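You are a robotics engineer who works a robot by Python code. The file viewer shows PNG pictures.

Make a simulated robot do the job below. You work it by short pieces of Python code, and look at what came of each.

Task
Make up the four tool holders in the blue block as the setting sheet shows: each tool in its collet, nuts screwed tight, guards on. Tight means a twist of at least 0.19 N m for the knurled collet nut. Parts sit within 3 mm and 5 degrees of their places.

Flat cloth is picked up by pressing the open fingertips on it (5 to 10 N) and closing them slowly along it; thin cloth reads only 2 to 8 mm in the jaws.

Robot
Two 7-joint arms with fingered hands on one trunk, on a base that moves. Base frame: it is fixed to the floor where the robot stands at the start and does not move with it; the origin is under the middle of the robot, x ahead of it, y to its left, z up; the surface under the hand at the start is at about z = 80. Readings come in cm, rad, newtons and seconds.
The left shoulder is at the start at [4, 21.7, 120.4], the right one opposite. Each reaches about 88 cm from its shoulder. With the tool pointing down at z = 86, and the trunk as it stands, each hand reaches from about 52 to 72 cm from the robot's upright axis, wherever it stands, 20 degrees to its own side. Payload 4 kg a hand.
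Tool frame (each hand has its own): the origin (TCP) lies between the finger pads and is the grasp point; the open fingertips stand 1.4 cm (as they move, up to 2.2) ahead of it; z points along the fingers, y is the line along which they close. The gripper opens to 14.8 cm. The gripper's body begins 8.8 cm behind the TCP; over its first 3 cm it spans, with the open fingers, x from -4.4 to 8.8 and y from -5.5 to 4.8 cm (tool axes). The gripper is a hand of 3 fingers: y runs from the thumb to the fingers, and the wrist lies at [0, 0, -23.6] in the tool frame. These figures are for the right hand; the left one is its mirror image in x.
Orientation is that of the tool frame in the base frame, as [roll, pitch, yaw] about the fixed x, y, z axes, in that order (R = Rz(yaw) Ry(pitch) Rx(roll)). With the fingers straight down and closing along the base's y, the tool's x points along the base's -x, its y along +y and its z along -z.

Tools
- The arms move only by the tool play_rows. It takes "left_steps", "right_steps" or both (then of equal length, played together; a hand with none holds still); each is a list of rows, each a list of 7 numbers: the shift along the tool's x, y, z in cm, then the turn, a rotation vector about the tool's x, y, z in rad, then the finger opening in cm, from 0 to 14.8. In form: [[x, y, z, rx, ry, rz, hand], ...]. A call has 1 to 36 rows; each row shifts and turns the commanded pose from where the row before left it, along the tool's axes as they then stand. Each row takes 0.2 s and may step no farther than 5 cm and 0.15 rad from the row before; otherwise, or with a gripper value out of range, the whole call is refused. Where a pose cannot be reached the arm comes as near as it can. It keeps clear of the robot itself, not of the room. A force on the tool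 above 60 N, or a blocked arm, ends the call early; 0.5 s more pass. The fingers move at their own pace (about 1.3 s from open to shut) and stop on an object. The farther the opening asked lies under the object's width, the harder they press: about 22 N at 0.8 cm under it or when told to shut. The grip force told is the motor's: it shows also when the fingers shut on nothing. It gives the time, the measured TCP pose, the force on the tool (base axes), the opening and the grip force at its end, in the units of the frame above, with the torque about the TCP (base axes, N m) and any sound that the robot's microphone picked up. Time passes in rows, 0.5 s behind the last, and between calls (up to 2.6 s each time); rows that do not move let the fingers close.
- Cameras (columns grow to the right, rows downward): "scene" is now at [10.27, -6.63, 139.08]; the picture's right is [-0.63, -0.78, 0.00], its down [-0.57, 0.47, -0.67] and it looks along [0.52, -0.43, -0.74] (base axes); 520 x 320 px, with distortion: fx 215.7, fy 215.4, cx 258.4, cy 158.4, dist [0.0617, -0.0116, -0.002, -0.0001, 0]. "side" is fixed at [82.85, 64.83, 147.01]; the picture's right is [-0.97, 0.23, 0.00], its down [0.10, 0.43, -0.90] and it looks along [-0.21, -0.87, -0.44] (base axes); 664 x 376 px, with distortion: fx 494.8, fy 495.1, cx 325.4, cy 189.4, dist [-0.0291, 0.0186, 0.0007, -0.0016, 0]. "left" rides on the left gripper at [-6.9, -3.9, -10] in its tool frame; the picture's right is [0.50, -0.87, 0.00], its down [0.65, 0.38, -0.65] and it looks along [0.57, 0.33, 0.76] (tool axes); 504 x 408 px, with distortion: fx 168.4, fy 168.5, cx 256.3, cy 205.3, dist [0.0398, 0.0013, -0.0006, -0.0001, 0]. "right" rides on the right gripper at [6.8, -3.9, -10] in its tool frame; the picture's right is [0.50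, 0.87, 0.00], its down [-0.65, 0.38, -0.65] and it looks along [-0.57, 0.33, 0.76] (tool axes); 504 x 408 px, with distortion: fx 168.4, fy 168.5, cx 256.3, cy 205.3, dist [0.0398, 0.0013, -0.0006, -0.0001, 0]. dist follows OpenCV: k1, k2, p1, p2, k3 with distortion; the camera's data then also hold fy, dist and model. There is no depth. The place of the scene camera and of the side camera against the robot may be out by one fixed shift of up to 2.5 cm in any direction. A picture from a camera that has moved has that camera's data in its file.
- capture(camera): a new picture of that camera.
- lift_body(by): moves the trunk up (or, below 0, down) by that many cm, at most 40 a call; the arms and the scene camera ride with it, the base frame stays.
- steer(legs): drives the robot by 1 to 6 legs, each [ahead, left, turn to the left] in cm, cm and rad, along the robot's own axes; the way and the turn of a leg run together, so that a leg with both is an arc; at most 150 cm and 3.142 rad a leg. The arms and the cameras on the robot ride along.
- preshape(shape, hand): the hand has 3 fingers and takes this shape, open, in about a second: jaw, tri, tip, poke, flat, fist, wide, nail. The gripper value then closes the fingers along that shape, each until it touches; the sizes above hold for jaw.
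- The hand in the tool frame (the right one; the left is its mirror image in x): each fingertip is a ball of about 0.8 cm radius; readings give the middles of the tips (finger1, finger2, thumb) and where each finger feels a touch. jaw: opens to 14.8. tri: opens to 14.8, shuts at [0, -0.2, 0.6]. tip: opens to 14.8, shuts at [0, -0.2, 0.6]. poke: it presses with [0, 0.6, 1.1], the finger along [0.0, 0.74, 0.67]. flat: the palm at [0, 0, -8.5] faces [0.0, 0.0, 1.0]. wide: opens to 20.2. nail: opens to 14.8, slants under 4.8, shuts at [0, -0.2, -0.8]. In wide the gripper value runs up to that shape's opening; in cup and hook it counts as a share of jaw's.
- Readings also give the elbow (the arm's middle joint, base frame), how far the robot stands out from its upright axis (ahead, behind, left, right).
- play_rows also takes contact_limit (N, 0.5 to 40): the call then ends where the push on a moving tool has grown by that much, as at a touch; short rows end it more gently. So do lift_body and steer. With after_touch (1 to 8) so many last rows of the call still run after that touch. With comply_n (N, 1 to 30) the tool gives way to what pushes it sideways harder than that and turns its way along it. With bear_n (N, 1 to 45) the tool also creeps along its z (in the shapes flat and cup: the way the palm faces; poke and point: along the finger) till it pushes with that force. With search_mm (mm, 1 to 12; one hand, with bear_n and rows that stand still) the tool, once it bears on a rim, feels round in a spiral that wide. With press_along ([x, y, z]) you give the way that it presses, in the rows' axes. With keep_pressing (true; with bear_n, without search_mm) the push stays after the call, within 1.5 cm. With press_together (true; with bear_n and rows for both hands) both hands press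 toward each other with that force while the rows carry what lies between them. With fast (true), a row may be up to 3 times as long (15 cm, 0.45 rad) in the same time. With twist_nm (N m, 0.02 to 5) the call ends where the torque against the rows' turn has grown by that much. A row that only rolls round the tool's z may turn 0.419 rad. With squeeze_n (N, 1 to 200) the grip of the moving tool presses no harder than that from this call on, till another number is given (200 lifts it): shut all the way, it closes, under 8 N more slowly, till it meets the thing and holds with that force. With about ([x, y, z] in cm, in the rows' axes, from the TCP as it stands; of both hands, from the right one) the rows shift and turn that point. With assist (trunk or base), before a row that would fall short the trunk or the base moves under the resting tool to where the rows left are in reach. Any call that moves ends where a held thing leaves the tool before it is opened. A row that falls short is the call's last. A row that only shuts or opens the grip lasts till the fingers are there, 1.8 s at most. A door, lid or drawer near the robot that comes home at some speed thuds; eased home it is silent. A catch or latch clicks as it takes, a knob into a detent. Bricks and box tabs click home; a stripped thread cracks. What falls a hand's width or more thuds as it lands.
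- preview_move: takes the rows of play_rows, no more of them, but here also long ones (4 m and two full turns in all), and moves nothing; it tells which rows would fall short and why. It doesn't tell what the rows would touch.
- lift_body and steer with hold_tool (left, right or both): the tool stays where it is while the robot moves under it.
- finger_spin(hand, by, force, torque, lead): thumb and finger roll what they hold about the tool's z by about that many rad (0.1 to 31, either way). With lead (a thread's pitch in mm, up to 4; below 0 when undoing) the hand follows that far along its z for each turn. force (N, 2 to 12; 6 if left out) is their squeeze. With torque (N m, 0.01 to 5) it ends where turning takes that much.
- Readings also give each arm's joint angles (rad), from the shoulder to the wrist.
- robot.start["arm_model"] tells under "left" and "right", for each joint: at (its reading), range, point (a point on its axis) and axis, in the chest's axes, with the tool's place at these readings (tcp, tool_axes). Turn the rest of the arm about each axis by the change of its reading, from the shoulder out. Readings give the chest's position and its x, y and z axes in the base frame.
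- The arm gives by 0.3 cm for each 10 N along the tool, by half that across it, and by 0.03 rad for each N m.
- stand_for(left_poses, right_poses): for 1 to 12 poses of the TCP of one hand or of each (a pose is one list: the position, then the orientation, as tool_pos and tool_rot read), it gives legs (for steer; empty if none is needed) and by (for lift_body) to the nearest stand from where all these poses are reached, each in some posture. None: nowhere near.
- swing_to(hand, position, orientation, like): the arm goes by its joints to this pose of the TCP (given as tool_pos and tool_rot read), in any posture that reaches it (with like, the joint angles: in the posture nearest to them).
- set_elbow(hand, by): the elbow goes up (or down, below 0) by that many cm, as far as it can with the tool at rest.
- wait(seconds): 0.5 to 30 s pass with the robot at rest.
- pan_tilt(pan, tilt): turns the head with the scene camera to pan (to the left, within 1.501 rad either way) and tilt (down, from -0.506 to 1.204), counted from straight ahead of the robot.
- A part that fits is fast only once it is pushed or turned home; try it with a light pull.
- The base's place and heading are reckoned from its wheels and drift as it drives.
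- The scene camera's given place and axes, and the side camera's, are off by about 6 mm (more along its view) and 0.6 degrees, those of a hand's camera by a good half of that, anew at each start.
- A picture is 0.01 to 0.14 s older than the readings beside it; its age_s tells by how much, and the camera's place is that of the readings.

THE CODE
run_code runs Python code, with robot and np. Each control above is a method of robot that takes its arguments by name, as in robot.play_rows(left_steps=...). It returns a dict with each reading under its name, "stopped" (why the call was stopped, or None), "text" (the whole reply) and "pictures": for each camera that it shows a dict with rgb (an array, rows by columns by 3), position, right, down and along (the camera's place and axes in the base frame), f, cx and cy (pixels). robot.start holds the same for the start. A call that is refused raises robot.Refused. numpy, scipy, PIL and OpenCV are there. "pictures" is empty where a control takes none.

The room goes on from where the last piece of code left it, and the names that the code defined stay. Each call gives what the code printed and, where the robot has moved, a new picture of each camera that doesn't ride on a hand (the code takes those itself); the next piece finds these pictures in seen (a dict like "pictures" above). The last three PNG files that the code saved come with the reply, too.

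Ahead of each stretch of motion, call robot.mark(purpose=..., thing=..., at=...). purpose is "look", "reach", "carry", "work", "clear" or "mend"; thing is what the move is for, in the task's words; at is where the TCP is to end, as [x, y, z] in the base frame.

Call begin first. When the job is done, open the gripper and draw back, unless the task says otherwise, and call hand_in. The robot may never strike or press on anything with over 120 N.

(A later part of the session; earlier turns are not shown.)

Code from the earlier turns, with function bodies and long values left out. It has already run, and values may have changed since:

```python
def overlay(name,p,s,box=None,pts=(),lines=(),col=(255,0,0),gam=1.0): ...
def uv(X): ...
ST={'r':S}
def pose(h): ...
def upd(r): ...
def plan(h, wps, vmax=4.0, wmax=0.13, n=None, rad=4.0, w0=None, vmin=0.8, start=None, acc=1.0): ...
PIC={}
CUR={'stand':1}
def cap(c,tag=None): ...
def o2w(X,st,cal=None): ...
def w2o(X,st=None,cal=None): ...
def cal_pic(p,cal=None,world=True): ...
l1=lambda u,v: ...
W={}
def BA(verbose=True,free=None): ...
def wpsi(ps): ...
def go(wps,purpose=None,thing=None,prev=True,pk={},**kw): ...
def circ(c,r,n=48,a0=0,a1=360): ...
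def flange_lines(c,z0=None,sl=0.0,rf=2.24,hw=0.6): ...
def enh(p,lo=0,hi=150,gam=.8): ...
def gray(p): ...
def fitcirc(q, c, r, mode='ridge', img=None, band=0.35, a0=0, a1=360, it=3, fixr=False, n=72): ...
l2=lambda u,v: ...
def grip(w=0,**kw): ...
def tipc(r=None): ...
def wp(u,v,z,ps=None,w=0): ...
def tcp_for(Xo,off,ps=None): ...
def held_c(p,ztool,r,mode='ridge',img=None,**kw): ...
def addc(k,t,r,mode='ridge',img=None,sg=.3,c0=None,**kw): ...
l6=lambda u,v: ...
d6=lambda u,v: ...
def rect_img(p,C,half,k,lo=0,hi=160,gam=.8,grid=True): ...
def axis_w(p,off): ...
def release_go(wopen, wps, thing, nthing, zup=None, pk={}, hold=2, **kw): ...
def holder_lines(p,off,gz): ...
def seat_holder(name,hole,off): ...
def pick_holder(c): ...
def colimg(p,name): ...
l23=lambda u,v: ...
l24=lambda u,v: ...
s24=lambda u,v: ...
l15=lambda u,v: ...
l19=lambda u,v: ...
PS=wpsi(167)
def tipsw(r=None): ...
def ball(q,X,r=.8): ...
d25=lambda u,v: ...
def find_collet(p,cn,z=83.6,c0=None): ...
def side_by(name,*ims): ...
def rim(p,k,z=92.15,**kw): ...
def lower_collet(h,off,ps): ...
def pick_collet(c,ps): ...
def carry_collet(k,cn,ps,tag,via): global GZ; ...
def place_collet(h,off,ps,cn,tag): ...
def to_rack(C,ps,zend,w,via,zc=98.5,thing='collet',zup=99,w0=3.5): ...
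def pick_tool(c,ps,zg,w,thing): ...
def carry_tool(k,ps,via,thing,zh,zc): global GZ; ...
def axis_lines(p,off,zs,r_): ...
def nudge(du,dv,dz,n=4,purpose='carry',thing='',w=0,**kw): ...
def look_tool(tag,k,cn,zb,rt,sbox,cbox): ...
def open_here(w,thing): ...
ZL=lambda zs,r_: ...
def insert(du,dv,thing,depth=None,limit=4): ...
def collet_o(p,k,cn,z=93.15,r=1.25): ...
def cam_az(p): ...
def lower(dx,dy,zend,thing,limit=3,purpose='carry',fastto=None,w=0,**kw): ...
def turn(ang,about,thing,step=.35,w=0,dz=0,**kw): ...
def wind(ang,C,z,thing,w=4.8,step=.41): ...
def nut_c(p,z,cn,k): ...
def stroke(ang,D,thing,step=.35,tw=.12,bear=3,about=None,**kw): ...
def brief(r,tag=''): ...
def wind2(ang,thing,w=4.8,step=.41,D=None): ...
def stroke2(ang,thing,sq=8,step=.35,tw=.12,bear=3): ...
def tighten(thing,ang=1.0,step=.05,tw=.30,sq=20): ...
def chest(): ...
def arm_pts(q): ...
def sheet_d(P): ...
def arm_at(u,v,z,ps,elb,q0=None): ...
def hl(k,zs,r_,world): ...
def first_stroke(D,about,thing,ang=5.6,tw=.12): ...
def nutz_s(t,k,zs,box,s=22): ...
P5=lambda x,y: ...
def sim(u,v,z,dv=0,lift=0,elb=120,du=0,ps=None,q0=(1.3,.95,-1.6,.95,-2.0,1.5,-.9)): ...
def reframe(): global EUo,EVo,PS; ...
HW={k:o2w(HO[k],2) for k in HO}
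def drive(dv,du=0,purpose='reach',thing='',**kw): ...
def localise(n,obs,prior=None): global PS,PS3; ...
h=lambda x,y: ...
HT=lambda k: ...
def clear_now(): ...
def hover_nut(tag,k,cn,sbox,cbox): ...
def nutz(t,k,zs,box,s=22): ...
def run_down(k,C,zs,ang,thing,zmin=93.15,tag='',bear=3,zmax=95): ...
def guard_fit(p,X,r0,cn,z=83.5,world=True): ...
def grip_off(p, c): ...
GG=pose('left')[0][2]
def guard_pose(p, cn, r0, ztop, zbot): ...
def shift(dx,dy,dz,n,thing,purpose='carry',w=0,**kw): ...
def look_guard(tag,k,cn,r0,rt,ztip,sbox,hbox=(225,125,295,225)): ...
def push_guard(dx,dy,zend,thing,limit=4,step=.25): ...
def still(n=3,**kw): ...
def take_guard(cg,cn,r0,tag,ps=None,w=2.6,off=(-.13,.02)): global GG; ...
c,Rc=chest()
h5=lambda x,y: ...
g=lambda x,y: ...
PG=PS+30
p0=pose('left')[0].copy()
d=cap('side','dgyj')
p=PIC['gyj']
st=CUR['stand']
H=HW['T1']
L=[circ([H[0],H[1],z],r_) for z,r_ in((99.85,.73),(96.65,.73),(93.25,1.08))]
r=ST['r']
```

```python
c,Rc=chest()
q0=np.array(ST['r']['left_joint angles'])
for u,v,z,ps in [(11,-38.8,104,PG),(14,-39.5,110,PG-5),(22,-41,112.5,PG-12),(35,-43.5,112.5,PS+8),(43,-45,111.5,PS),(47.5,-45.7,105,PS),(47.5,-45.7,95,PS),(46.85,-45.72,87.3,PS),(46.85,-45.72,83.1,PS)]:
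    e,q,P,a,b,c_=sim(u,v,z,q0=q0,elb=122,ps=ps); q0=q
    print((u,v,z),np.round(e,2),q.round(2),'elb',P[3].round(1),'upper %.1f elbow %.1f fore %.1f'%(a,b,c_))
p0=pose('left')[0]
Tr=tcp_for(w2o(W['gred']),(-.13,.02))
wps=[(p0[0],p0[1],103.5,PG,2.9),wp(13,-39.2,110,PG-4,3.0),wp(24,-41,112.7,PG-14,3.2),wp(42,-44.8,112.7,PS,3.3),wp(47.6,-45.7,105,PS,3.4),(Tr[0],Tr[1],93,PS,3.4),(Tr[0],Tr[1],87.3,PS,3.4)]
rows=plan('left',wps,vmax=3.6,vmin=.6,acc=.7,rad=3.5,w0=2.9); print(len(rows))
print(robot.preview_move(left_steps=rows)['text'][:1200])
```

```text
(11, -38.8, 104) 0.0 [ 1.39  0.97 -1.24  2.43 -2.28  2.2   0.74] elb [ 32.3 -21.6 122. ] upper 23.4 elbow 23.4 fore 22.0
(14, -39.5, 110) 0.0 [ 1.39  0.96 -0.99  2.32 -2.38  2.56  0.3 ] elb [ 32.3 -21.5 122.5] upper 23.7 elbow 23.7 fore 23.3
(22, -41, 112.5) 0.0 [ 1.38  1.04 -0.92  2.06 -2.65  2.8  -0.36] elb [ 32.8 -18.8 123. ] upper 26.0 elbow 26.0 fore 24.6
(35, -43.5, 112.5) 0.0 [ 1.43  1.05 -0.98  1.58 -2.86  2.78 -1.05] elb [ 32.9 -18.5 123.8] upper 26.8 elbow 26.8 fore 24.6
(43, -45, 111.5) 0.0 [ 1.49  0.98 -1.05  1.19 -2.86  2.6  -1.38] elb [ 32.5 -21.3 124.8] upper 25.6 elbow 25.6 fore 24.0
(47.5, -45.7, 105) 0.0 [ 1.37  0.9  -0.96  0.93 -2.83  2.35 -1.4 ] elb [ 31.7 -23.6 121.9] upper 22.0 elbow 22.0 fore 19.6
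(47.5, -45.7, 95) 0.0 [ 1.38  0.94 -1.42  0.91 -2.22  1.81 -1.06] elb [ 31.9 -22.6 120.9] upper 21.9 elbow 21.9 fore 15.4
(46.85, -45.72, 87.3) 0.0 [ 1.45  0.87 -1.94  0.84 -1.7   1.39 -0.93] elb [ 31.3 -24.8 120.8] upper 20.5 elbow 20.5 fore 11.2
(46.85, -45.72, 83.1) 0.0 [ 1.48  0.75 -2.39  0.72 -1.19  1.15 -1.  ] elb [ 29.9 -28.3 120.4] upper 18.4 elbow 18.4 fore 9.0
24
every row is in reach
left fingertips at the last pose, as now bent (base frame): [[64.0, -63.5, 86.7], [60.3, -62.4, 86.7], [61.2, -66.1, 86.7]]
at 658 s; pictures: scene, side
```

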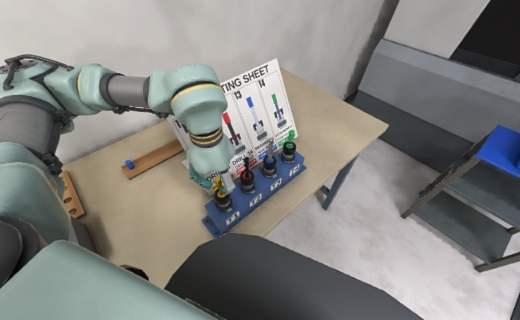

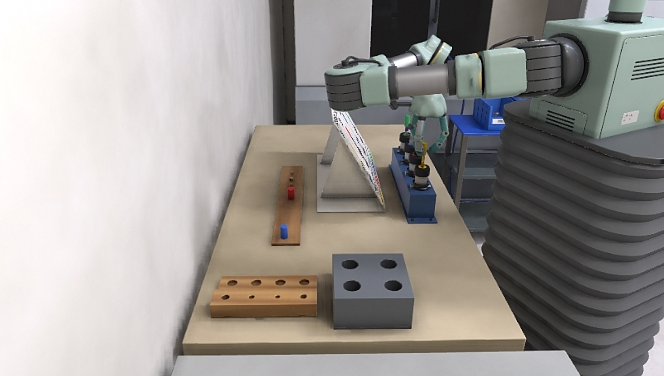

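```python
r=go(wps,'reach','red guard',pk=dict(vmax=3.6,vmin=.6,acc=.7,rad=3.5,w0=2.9)); clear_now()
p=cap('left','gra'); cg=guard_fit(p,w2o(W['gred']),.97,'red',z=83.62,world=False); print(w2o(W['gred']), grip_off(p,cg).round(2))
q=cal_pic(p,world=False)
side_by('a.png',overlay(None,q,9,(215,100,305,210),gam=.7),overlay(None,q,9,(215,100,305,210),gam=.7,lines=[circ(cg,.97),circ([cg[0],cg[1],80.43],.97)]))
d=cap('side','dgra'); overlay('b.png',cal_pic(d),12,(385,105,445,200),gam=.7)
```

```text
24 rows
t 663.5 stopped: None
left pos [61.92, -63.98, 87.33] psi 164.3 tilt [-0.17  0.01] F [0.4, -0.3, -0.2] M [-0.04, -0.02, 0.01] w 3.31 g 0.0
   q [1.272, 0.923, -1.503, 0.885, -2.066, 1.58, -0.967] elbow [52.86, -38.08, 117.99] tips [[-2.14, 1.19, 0.53], [2.21, 1.16, 0.61], [-0.02, -2.44, 0.59]]
   left joints allow a turn about the tool's z of : [2.094, -4.189]
elbow [ 31.5 -22.7 118.1] d elbow 20.1 fore 10.7 chest z 125.1
red free [ 61.57 -64.42  83.62] r 1.11 e 0.022 fixed [ 61.48 -64.26  83.62] 72
[ 61.749 -64.296  83.5  ] [ 0.34 -0.39  3.71]
at 664 s; pictures: scene, side, a.png, b.png
```

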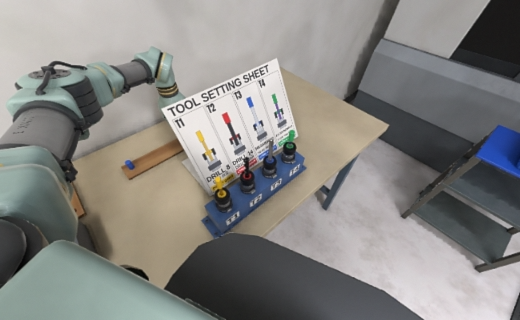

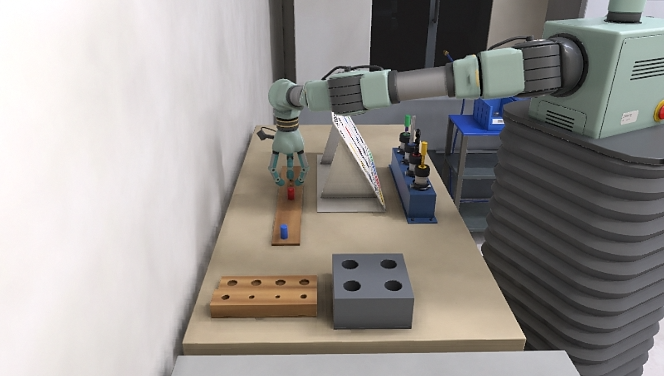

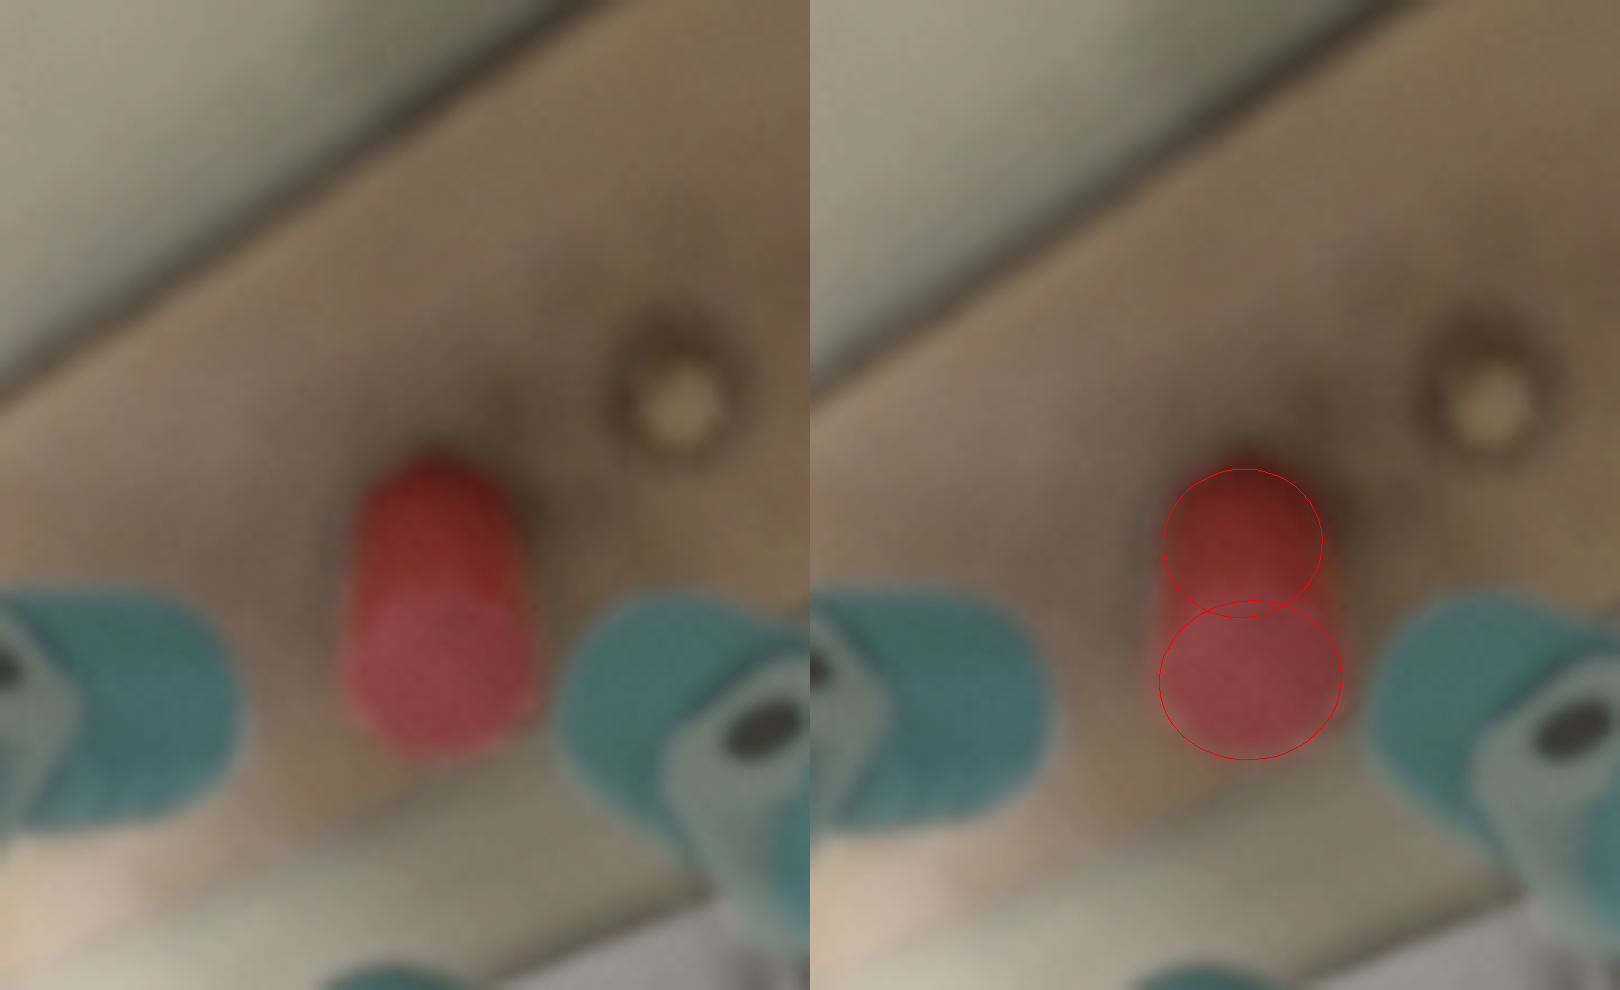

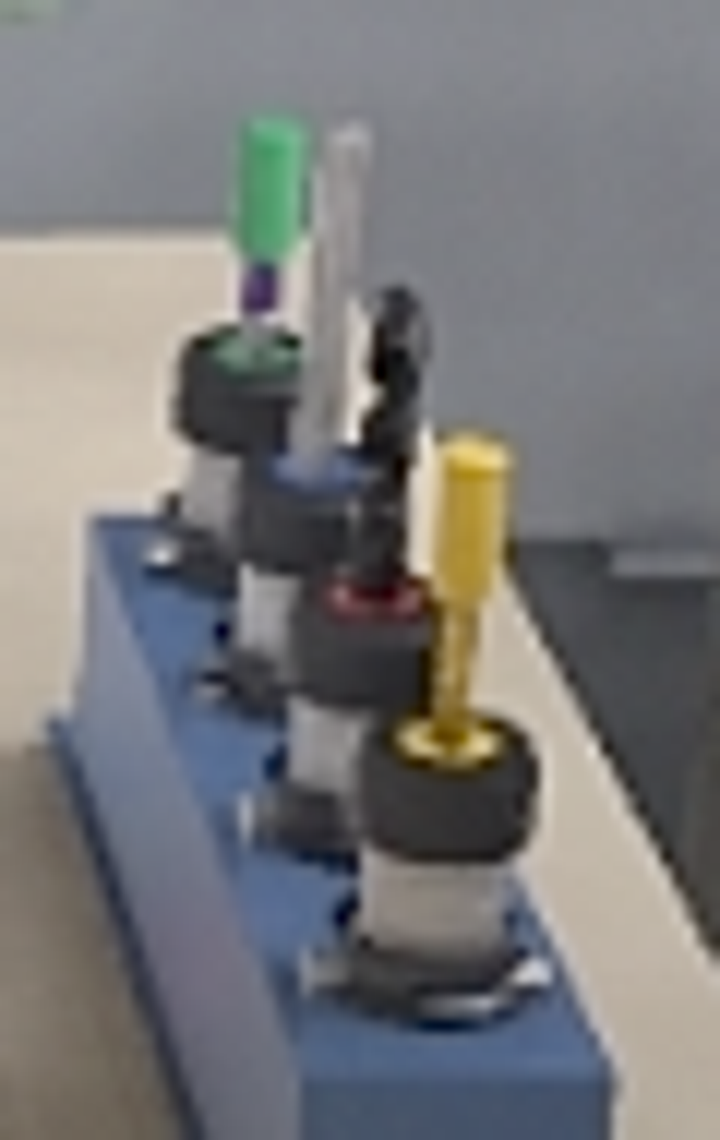

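```python
RR=1.04
cg=guard_fit(PIC['gra'],cg,RR,'red',z=83.62,world=False)
r=take_guard(cg,'red',RR,'gr',w=3.1)
```

```text
red free [ 61.57 -64.41  83.62] r 1.10 e 0.022 fixed [ 61.53 -64.34  83.62] 72
7 rows
t 665.4 stopped: None
left pos [61.44, -64.17, 83.17] psi 164.3 tilt [-0.17  0.01] F [0.5, -0.5, 0.1] M [0.04, 0.01, -0.02] w 3.19 g 0.1
   q [1.19, 0.862, -1.48, 0.789, -2.037, 1.492, -0.97] elbow [51.57, -39.02, 115.8] tips [[-2.06, 1.18, 0.65], [2.14, 1.2, 0.57], [-0.07, -2.37, 0.6]]
   left joints allow a turn about the tool's z of : [2.094, -4.189]
elbow [ 30.5 -24.2 115.7] d elbow 17.8 fore 7.7 chest z 125.1
red free [ 61.36 -64.17  83.62] r 0.99 e 0.018 fixed [ 61.4  -64.23  83.62] 72
in tool [ 0.02 -0.07 -0.45]
t 666.6 stopped: None
left pos [61.44, -64.18, 83.16] psi 164.3 tilt [-0.17  0.01] F [-0.2, -0.7, -0.4] M [-0.01, -0.01, 0.01] w 1.72 g 7.1
   q [1.192, 0.862, -1.48, 0.789, -2.037, 1.492, -0.969] elbow [51.57, -39.02, 115.8] tips [[-1.32, 0.72, 0.53], [1.49, 0.93, 0.54], [0.03, -1.54, 0.47]]
   left_mean force : [-0.01, -0.21, 0.32]
   left_touch : [[-0.71, 0.63, 0.57], [1.01, 0.59, 0.47], [-0.01, -0.84, 0.47]]
   right_mean force : [-0.11, 0.13, -0.01]
   left joints allow a turn about the tool's z of : [2.094, -4.189]
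(array([0.142, 0.06 ]), np.float64(1.604129154214294), np.float64(0.5133333333333333))
  z -0.46000000000000796 [ 60.9  -63.89  83.62] tool [ 0.6   0.13 -0.46] 0.026 72
  z 2.7299999999999898 [ 62.64 -63.88  80.43] tool [-1.08  0.61  2.73] 0.06 66
at 667 s; pictures: scene, side, a.png
```

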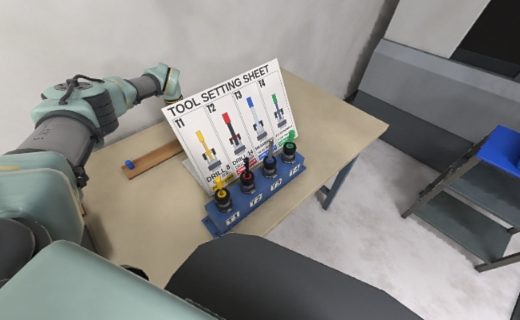

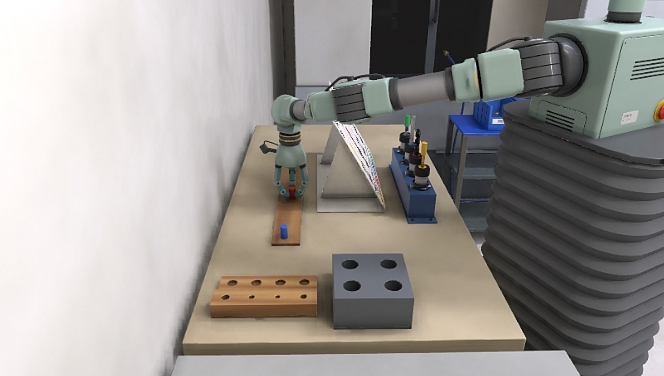

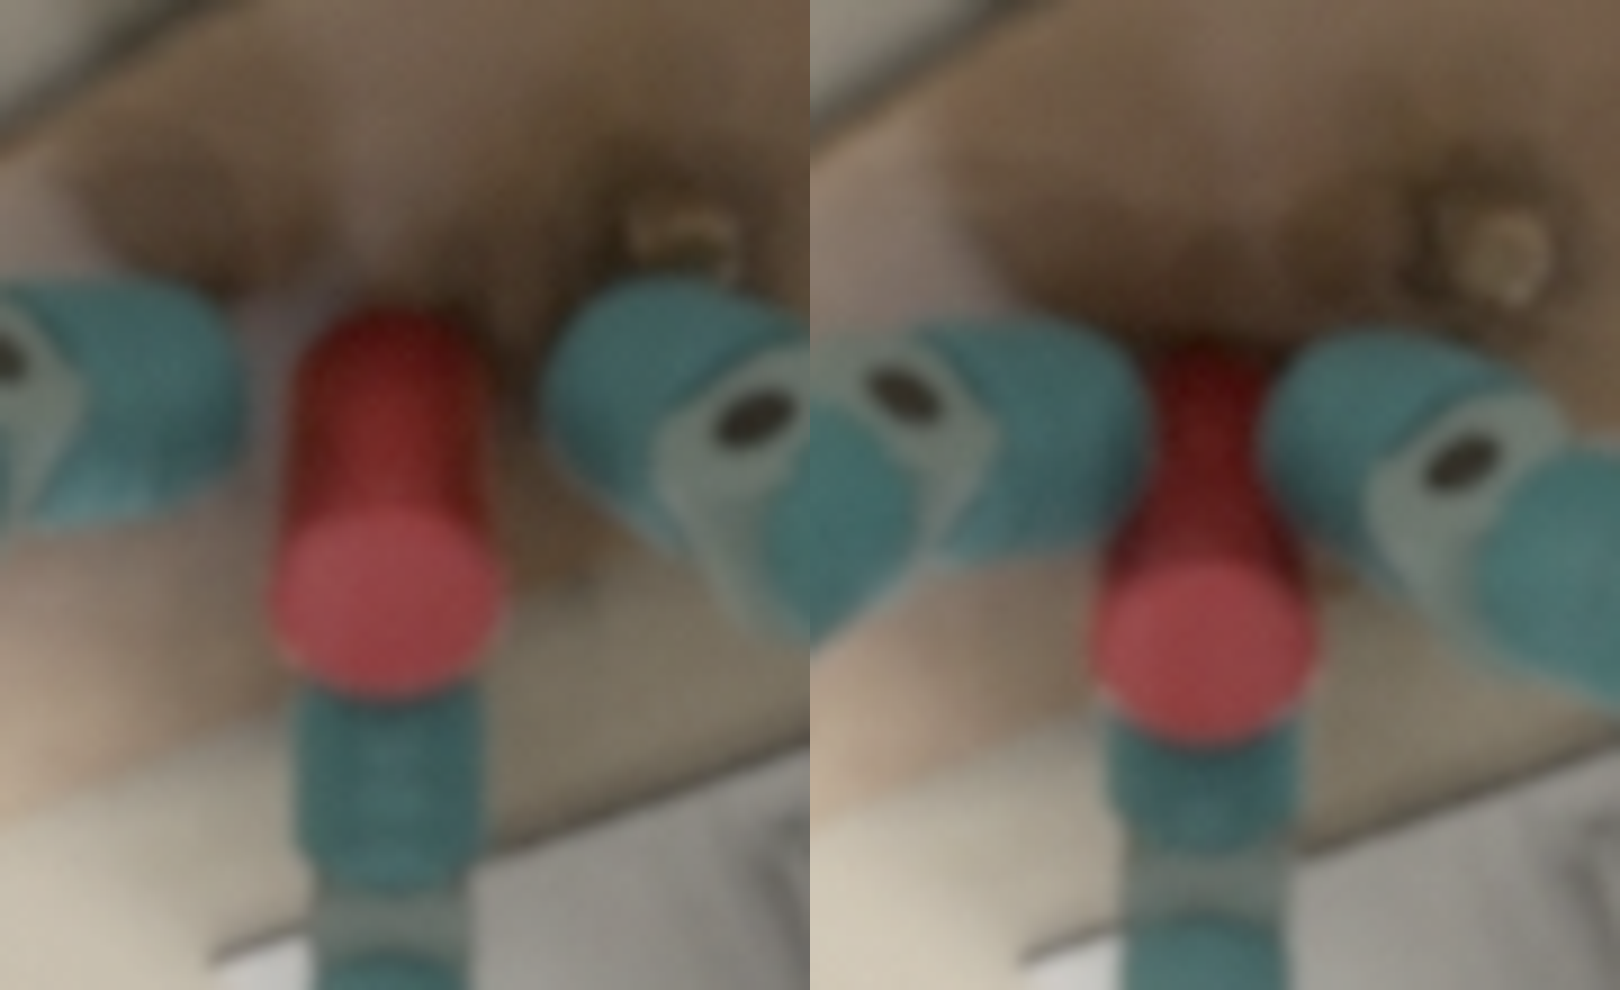

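```python
p0=pose('left')[0]
T=tcp_for(w2o(HW['T2']),(0.15,.1),PG); zt=100.65+2.0+(GG-80.43); print(T,zt)
wps=[(p0[0],p0[1],88,PS,0),wp(47.6,-45.8,105,PS,0),wp(42,-46,112.9,PS+3,0),wp(22,-46.8,112.9,PG-6,0),(T[0],T[1],110.5,PG,0),(T[0],T[1],zt,PG,0)]
r=go(wps,'carry','red guard',pk=dict(vmax=3.4,vmin=.5,acc=.6,rad=3.2,w0=0),squeeze_n=10); clear_now()
bot,cc=look_guard('grd','T2','red',1.02,.7,100.65,(402,105,434,150))
```

```text
[ 26.987 -56.235  93.15 ] 105.38
25 rows
t 672.8 stopped: None
left pos [26.7, -56.12, 105.14] psi -166.5 tilt [ 0.06 -0.02] F [-0.4, 0.0, -0.5] M [-0.01, -0.01, 0.0] w 1.72 g 10.2
   q [1.45, 0.799, -1.281, 2.168, -2.328, 2.236, 0.613] elbow [50.9, -42.73, 123.04] tips [[-1.25, 0.67, 0.48], [1.49, 0.93, 0.54], [0.05, -1.4, 0.47]]
   left_touch : [[-0.68, 0.59, 0.51], [0.96, 0.59, 0.55], [0.15, -0.88, 0.43]]
   left joints allow a turn about the tool's z of : [3.84, -2.793]
elbow [ 30.5 -28.  122.7] d elbow 20.2 fore 20.1 chest z 125.15
  z -0.46000000000000796 [ 26.1  -55.89 105.6 ] tool [ 0.53  0.37 -0.46] 0.02 72
  z 2.7299999999999898 [ 26.23 -55.86 102.41] tool [0.4  0.37 2.73] 0.022 72
collet [ 26.83 -56.17  93.25] 1.14 0.021 mouth->collet [ 0.6  -0.31]
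at 673 s; pictures: scene, side, a.png, b.png
```

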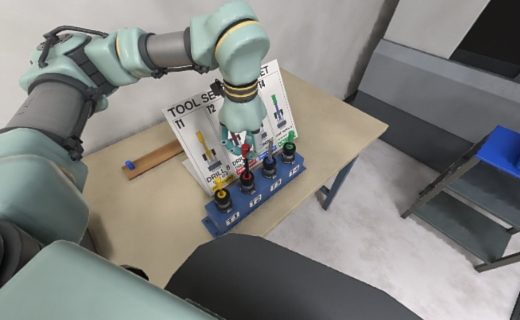

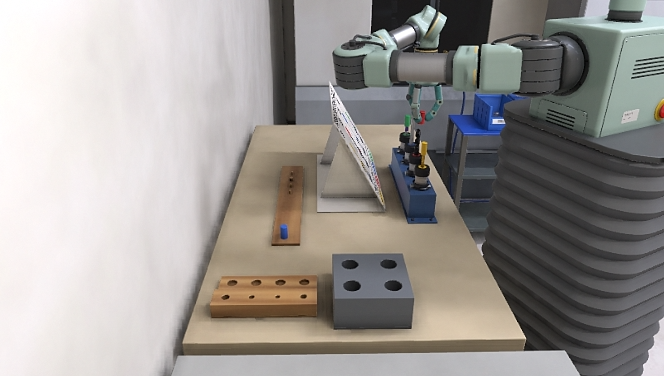

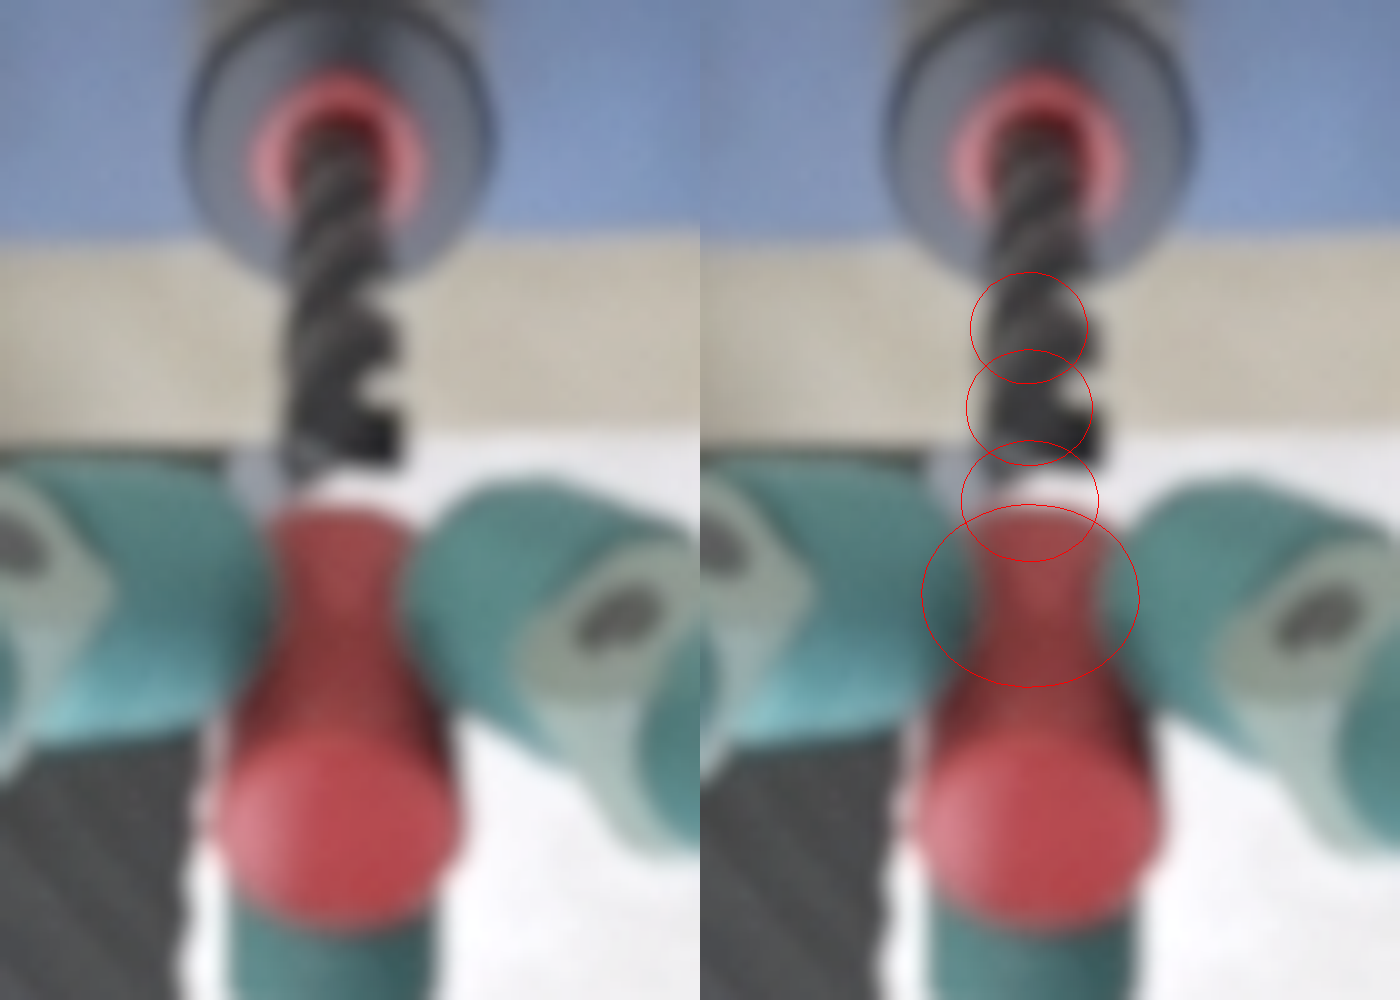

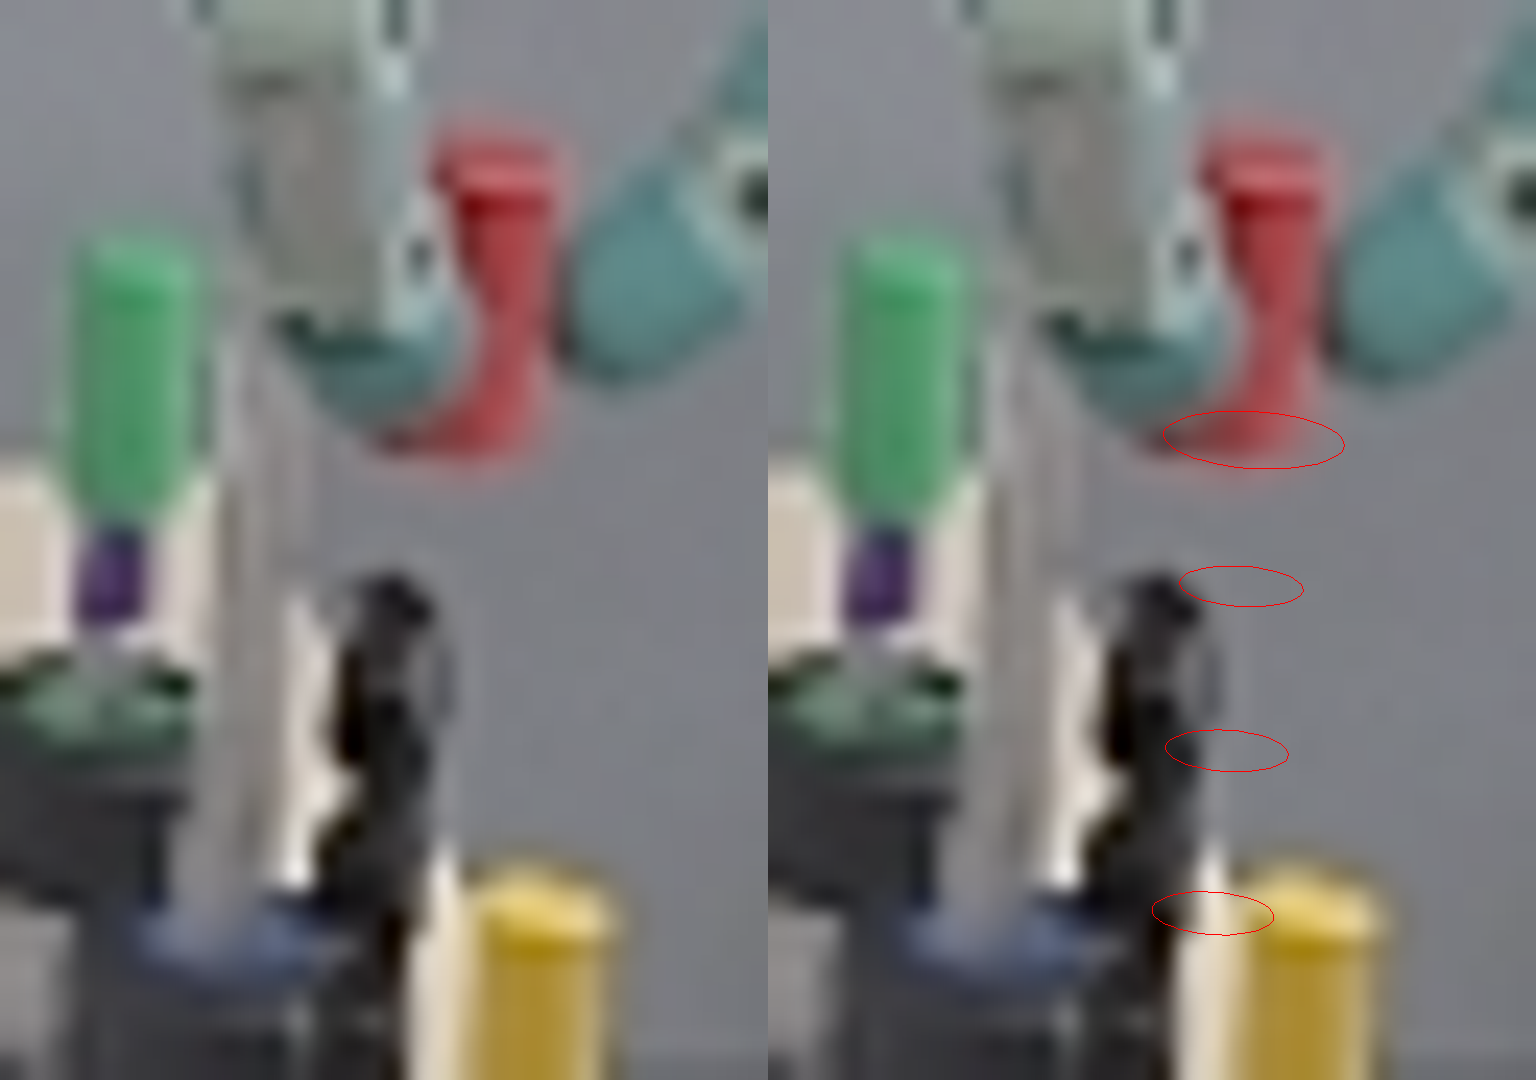

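```python
shift(0.60,-0.19,-1.3,4,'red guard')
bot,cc=look_guard('gre','T2','red',1.02,.7,100.65,(402,105,434,150))
```

```text
shift t 673.9 [ 27.35 -56.52 103.95] psi -167 F [-0.4, 0.1, -0.8] M [-0.01, 0.02, 0.01] w 1.73 g 9.8 q7 0.599 elb 122.1 | None {}
moved [ 0.65 -0.4  -1.19]
  z -0.46000000000000796 [ 26.82 -56.15 104.41] tool [ 0.43  0.49 -0.46] 0.018 72
  z 2.7299999999999898 [ 26.98 -56.26 101.22] tool [0.3  0.34 2.73] 0.023 72
collet [ 26.76 -56.16  93.25] 1.13 0.023 mouth->collet [-0.23  0.1 ]
at 674 s; pictures: scene, side, a.png, b.png
```

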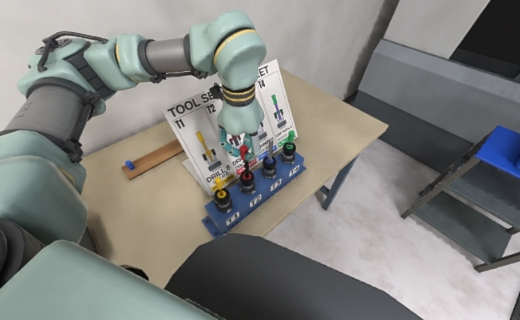

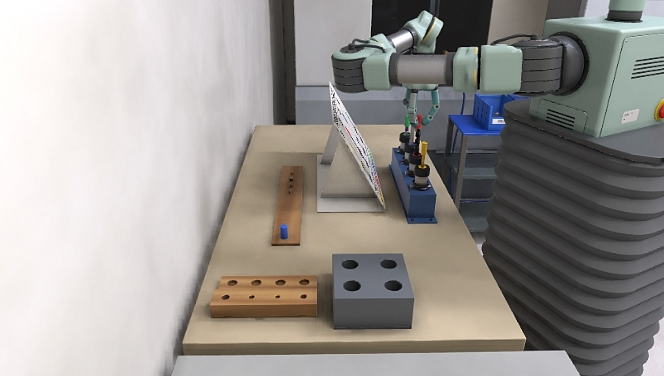

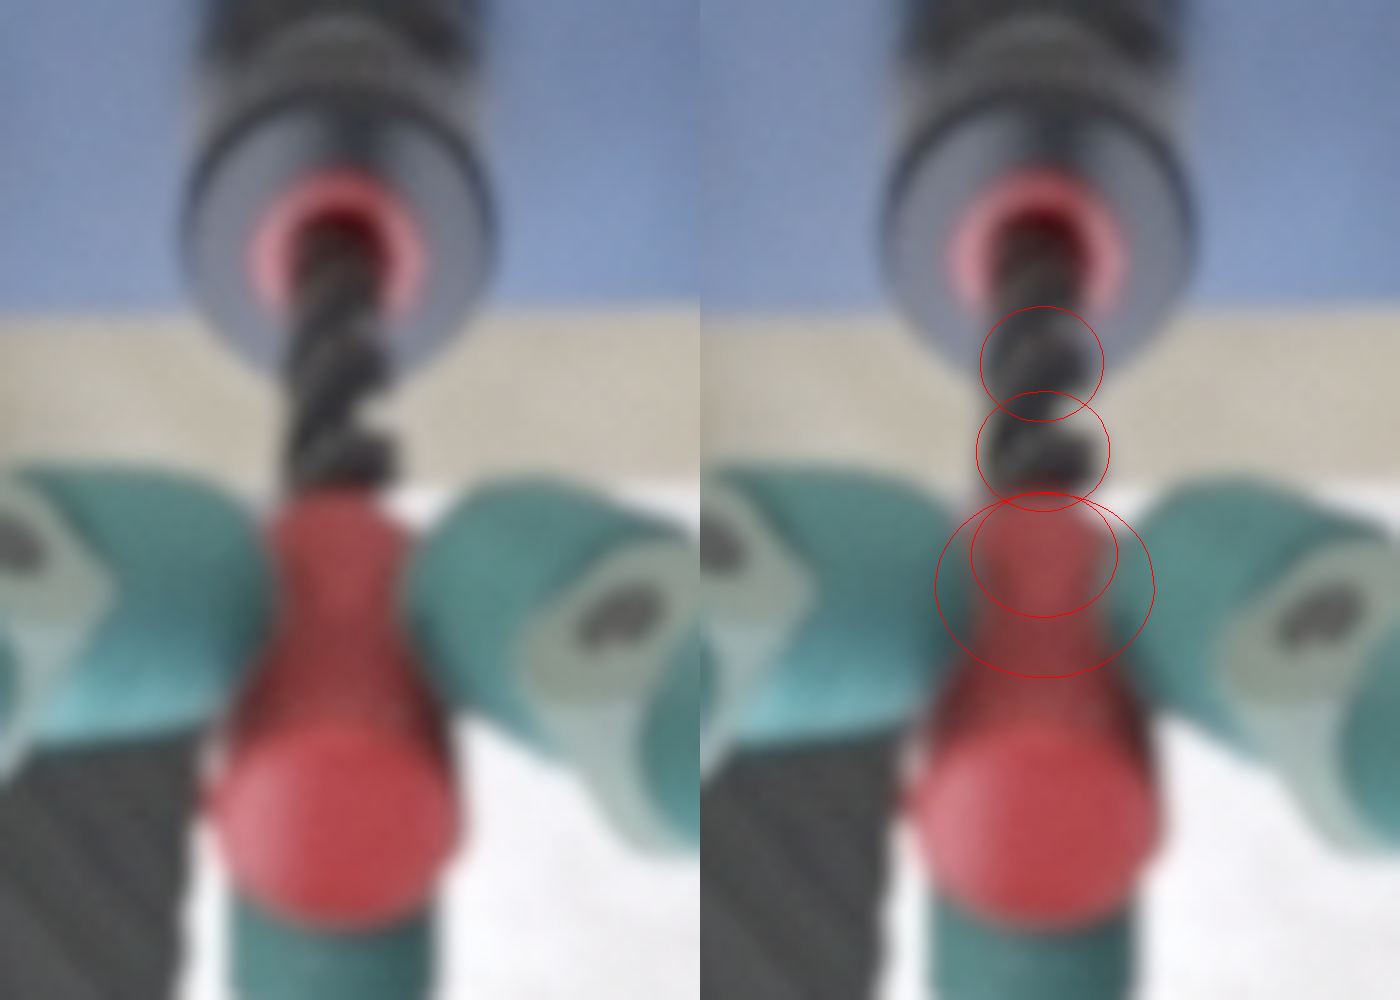

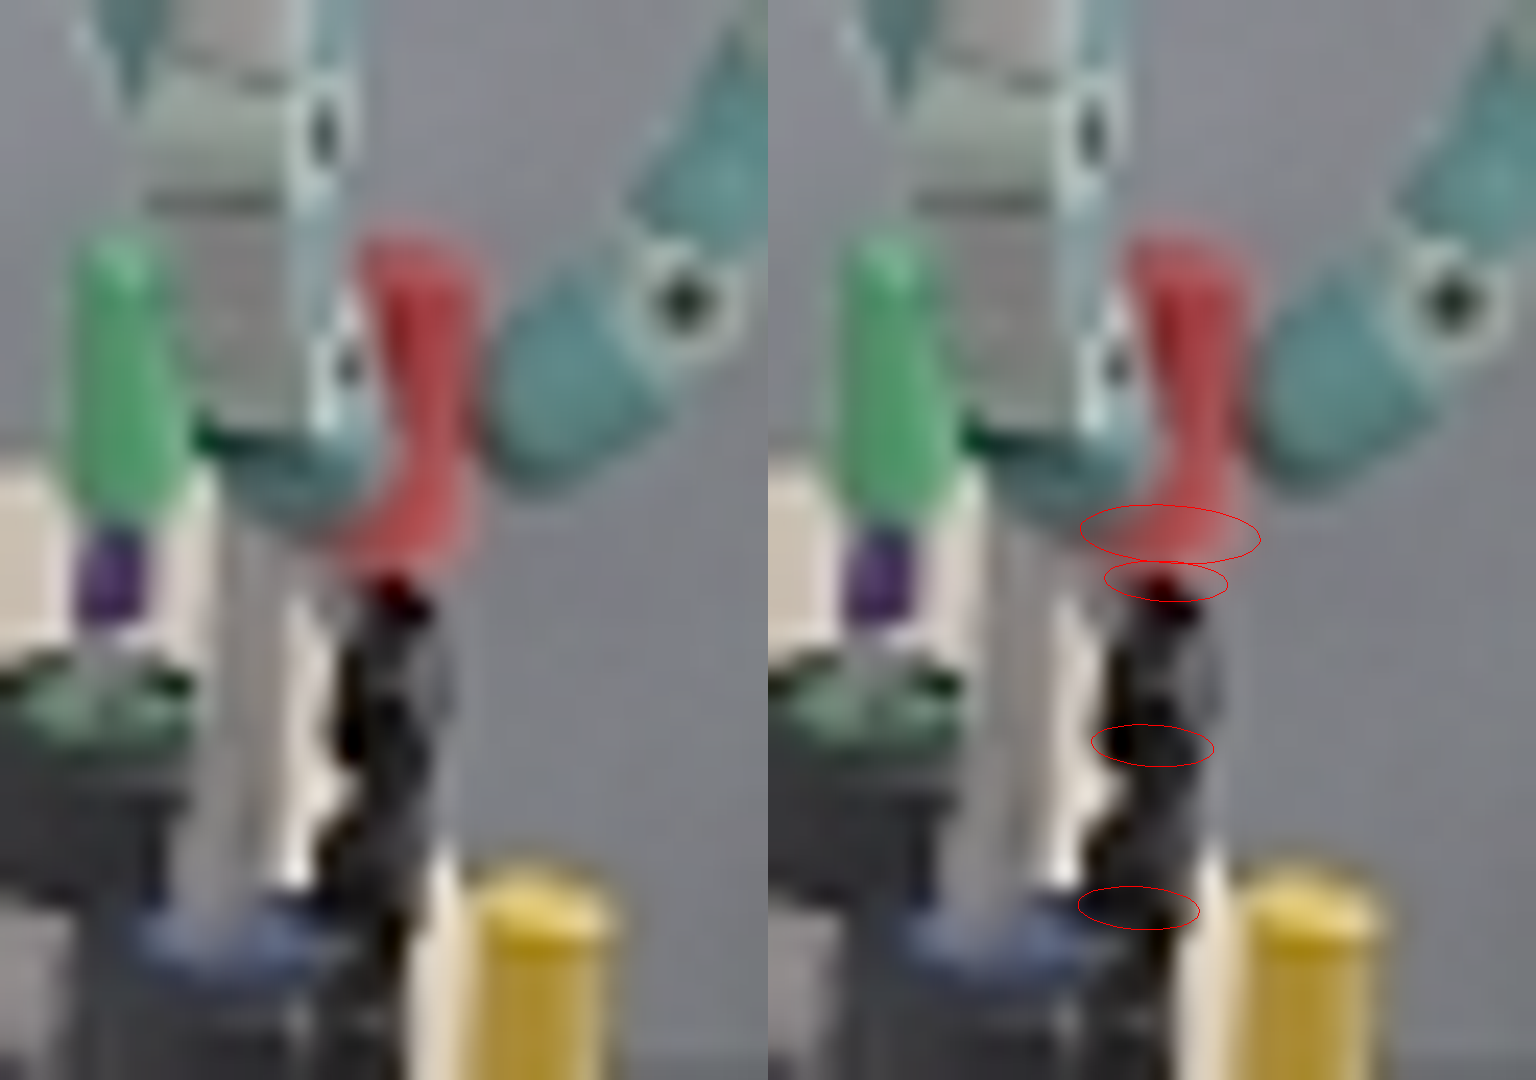

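```python
r=push_guard(-0.09,0.02,99.95,'red guard',limit=5)
p=cap('left','grf'); d=cap('side','dgrf')
side_by('a.png',overlay(None,cal_pic(p,world=False),10,(225,125,295,225),gam=.7),overlay(None,cal_pic(d),22,(402,115,434,160),gam=.7))
```

```text
17 rows
push t 677.9 [ 27.14 -56.5  100.63] psi -167 F [0.5, 1.0, 1.4] M [-0.02, 0.02, 0.0] w 1.65 g 9.2 q7 0.625 elb 120.34 | stopped in row 17 (left hand): the force on the tool changed by as much as was asked; the commanded pose now lies on the row's line, as far along as the tool got {}
mouth at 97.9 {'left_touch': [[-0.63, 0.55, 0.61], [1.01, 0.65, 0.52], [0.01, -0.98, 0.5]]}
at 678 s; pictures: scene, side, a.png
```

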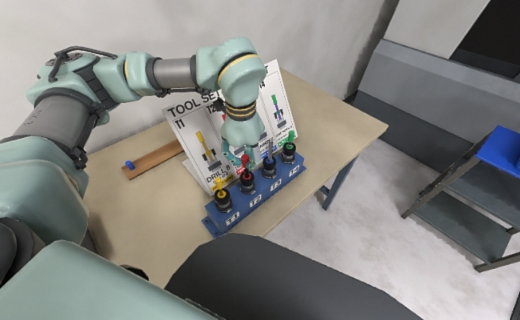

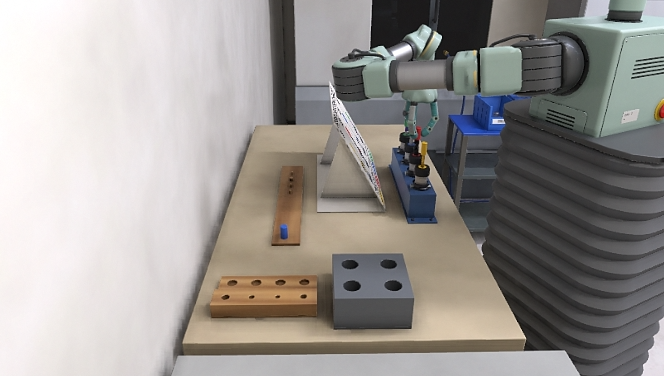

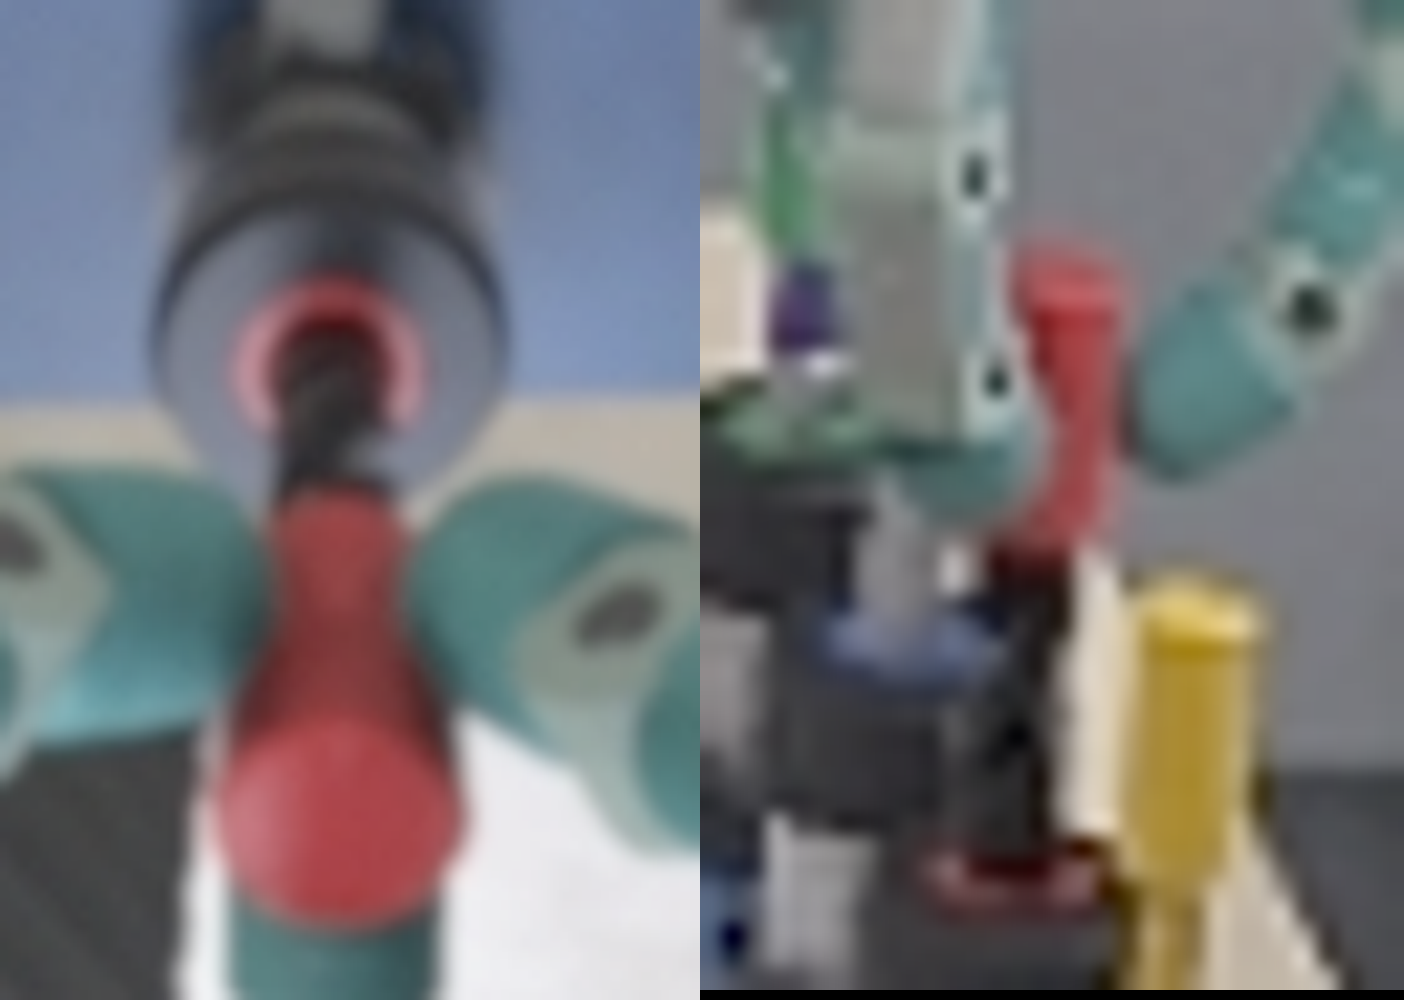

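```python
open_here(3.4,'red guard')
p=cap('left','grg'); side_by('b.png',overlay(None,cal_pic(PIC['grf'],world=False),8,(225,125,295,225),gam=.7),overlay(None,cal_pic(p,world=False),8,(225,125,295,225),gam=.7))
p0=pose('left')[0]
Tb=tcp_for(w2o(W['gblue']),(0.1,0))
wps=[(p0[0],p0[1],105.3,PG,3.4),wp(14,-44,108,PG-3,3.4),wp(26,-33,106.5,PG-14,3.3),wp(41,-26,100,PS+3,3.3),(Tb[0],Tb[1],93,PS,3.3),(Tb[0],Tb[1],87.3,PS,3.3)]
r=go(wps,'reach','blue guard',pk=dict(vmax=3.6,vmin=.6,acc=.7,rad=3.2,w0=3.4)); clear_now()
RB=.92
p=cap('left','gba'); cg=guard_fit(p,w2o(W['gblue']),RB,'blue',z=83.62,world=False); print(w2o(W['gblue']), grip_off(p,cg).round(2))
q=cal_pic(p,world=False)
side_by('a.png',overlay(None,q,8,(215,100,305,210),gam=.7),overlay(None,q,8,(215,100,305,210),gam=.7,lines=[circ(cg,RB),circ([cg[0],cg[1],80.43],RB)]))
d=cap('side','dgba'); overlay('c.png',cal_pic(d),12,(385,105,445,200),gam=.7)
```

```text
open [27.14, -56.45, 100.58] 3.47 [0.1, 1.1, -0.3]
21 rows
t 684.4 stopped: None
left pos [68.24, -43.44, 87.48] psi 164.3 tilt [0.02 0.09] F [0.0, 0.8, -0.4] M [-0.02, 0.01, 0.0] w 3.37 g 0.1
   q [1.121, 1.464, -1.538, 1.381, -1.922, 1.36, -0.934] elbow [58.15, -19.63, 122.47] tips [[-2.21, 1.34, 0.56], [2.08, 1.19, 0.59], [-0.05, -2.42, 0.59]]
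   left joints allow a turn about the tool's z of : [2.094, -3.84]
elbow [ 31.8  -3.4 122.2] d elbow 38.7 fore 20.0 chest z 125.21
blue free [ 67.98 -43.85  83.62] r 0.89 e 0.018 fixed [ 68.03 -43.88  83.62] 72
[ 68.025 -43.763  83.655] [ 0.09 -0.48  3.86]
at 684 s; pictures: scene, side, b.png, a.png, c.png
```

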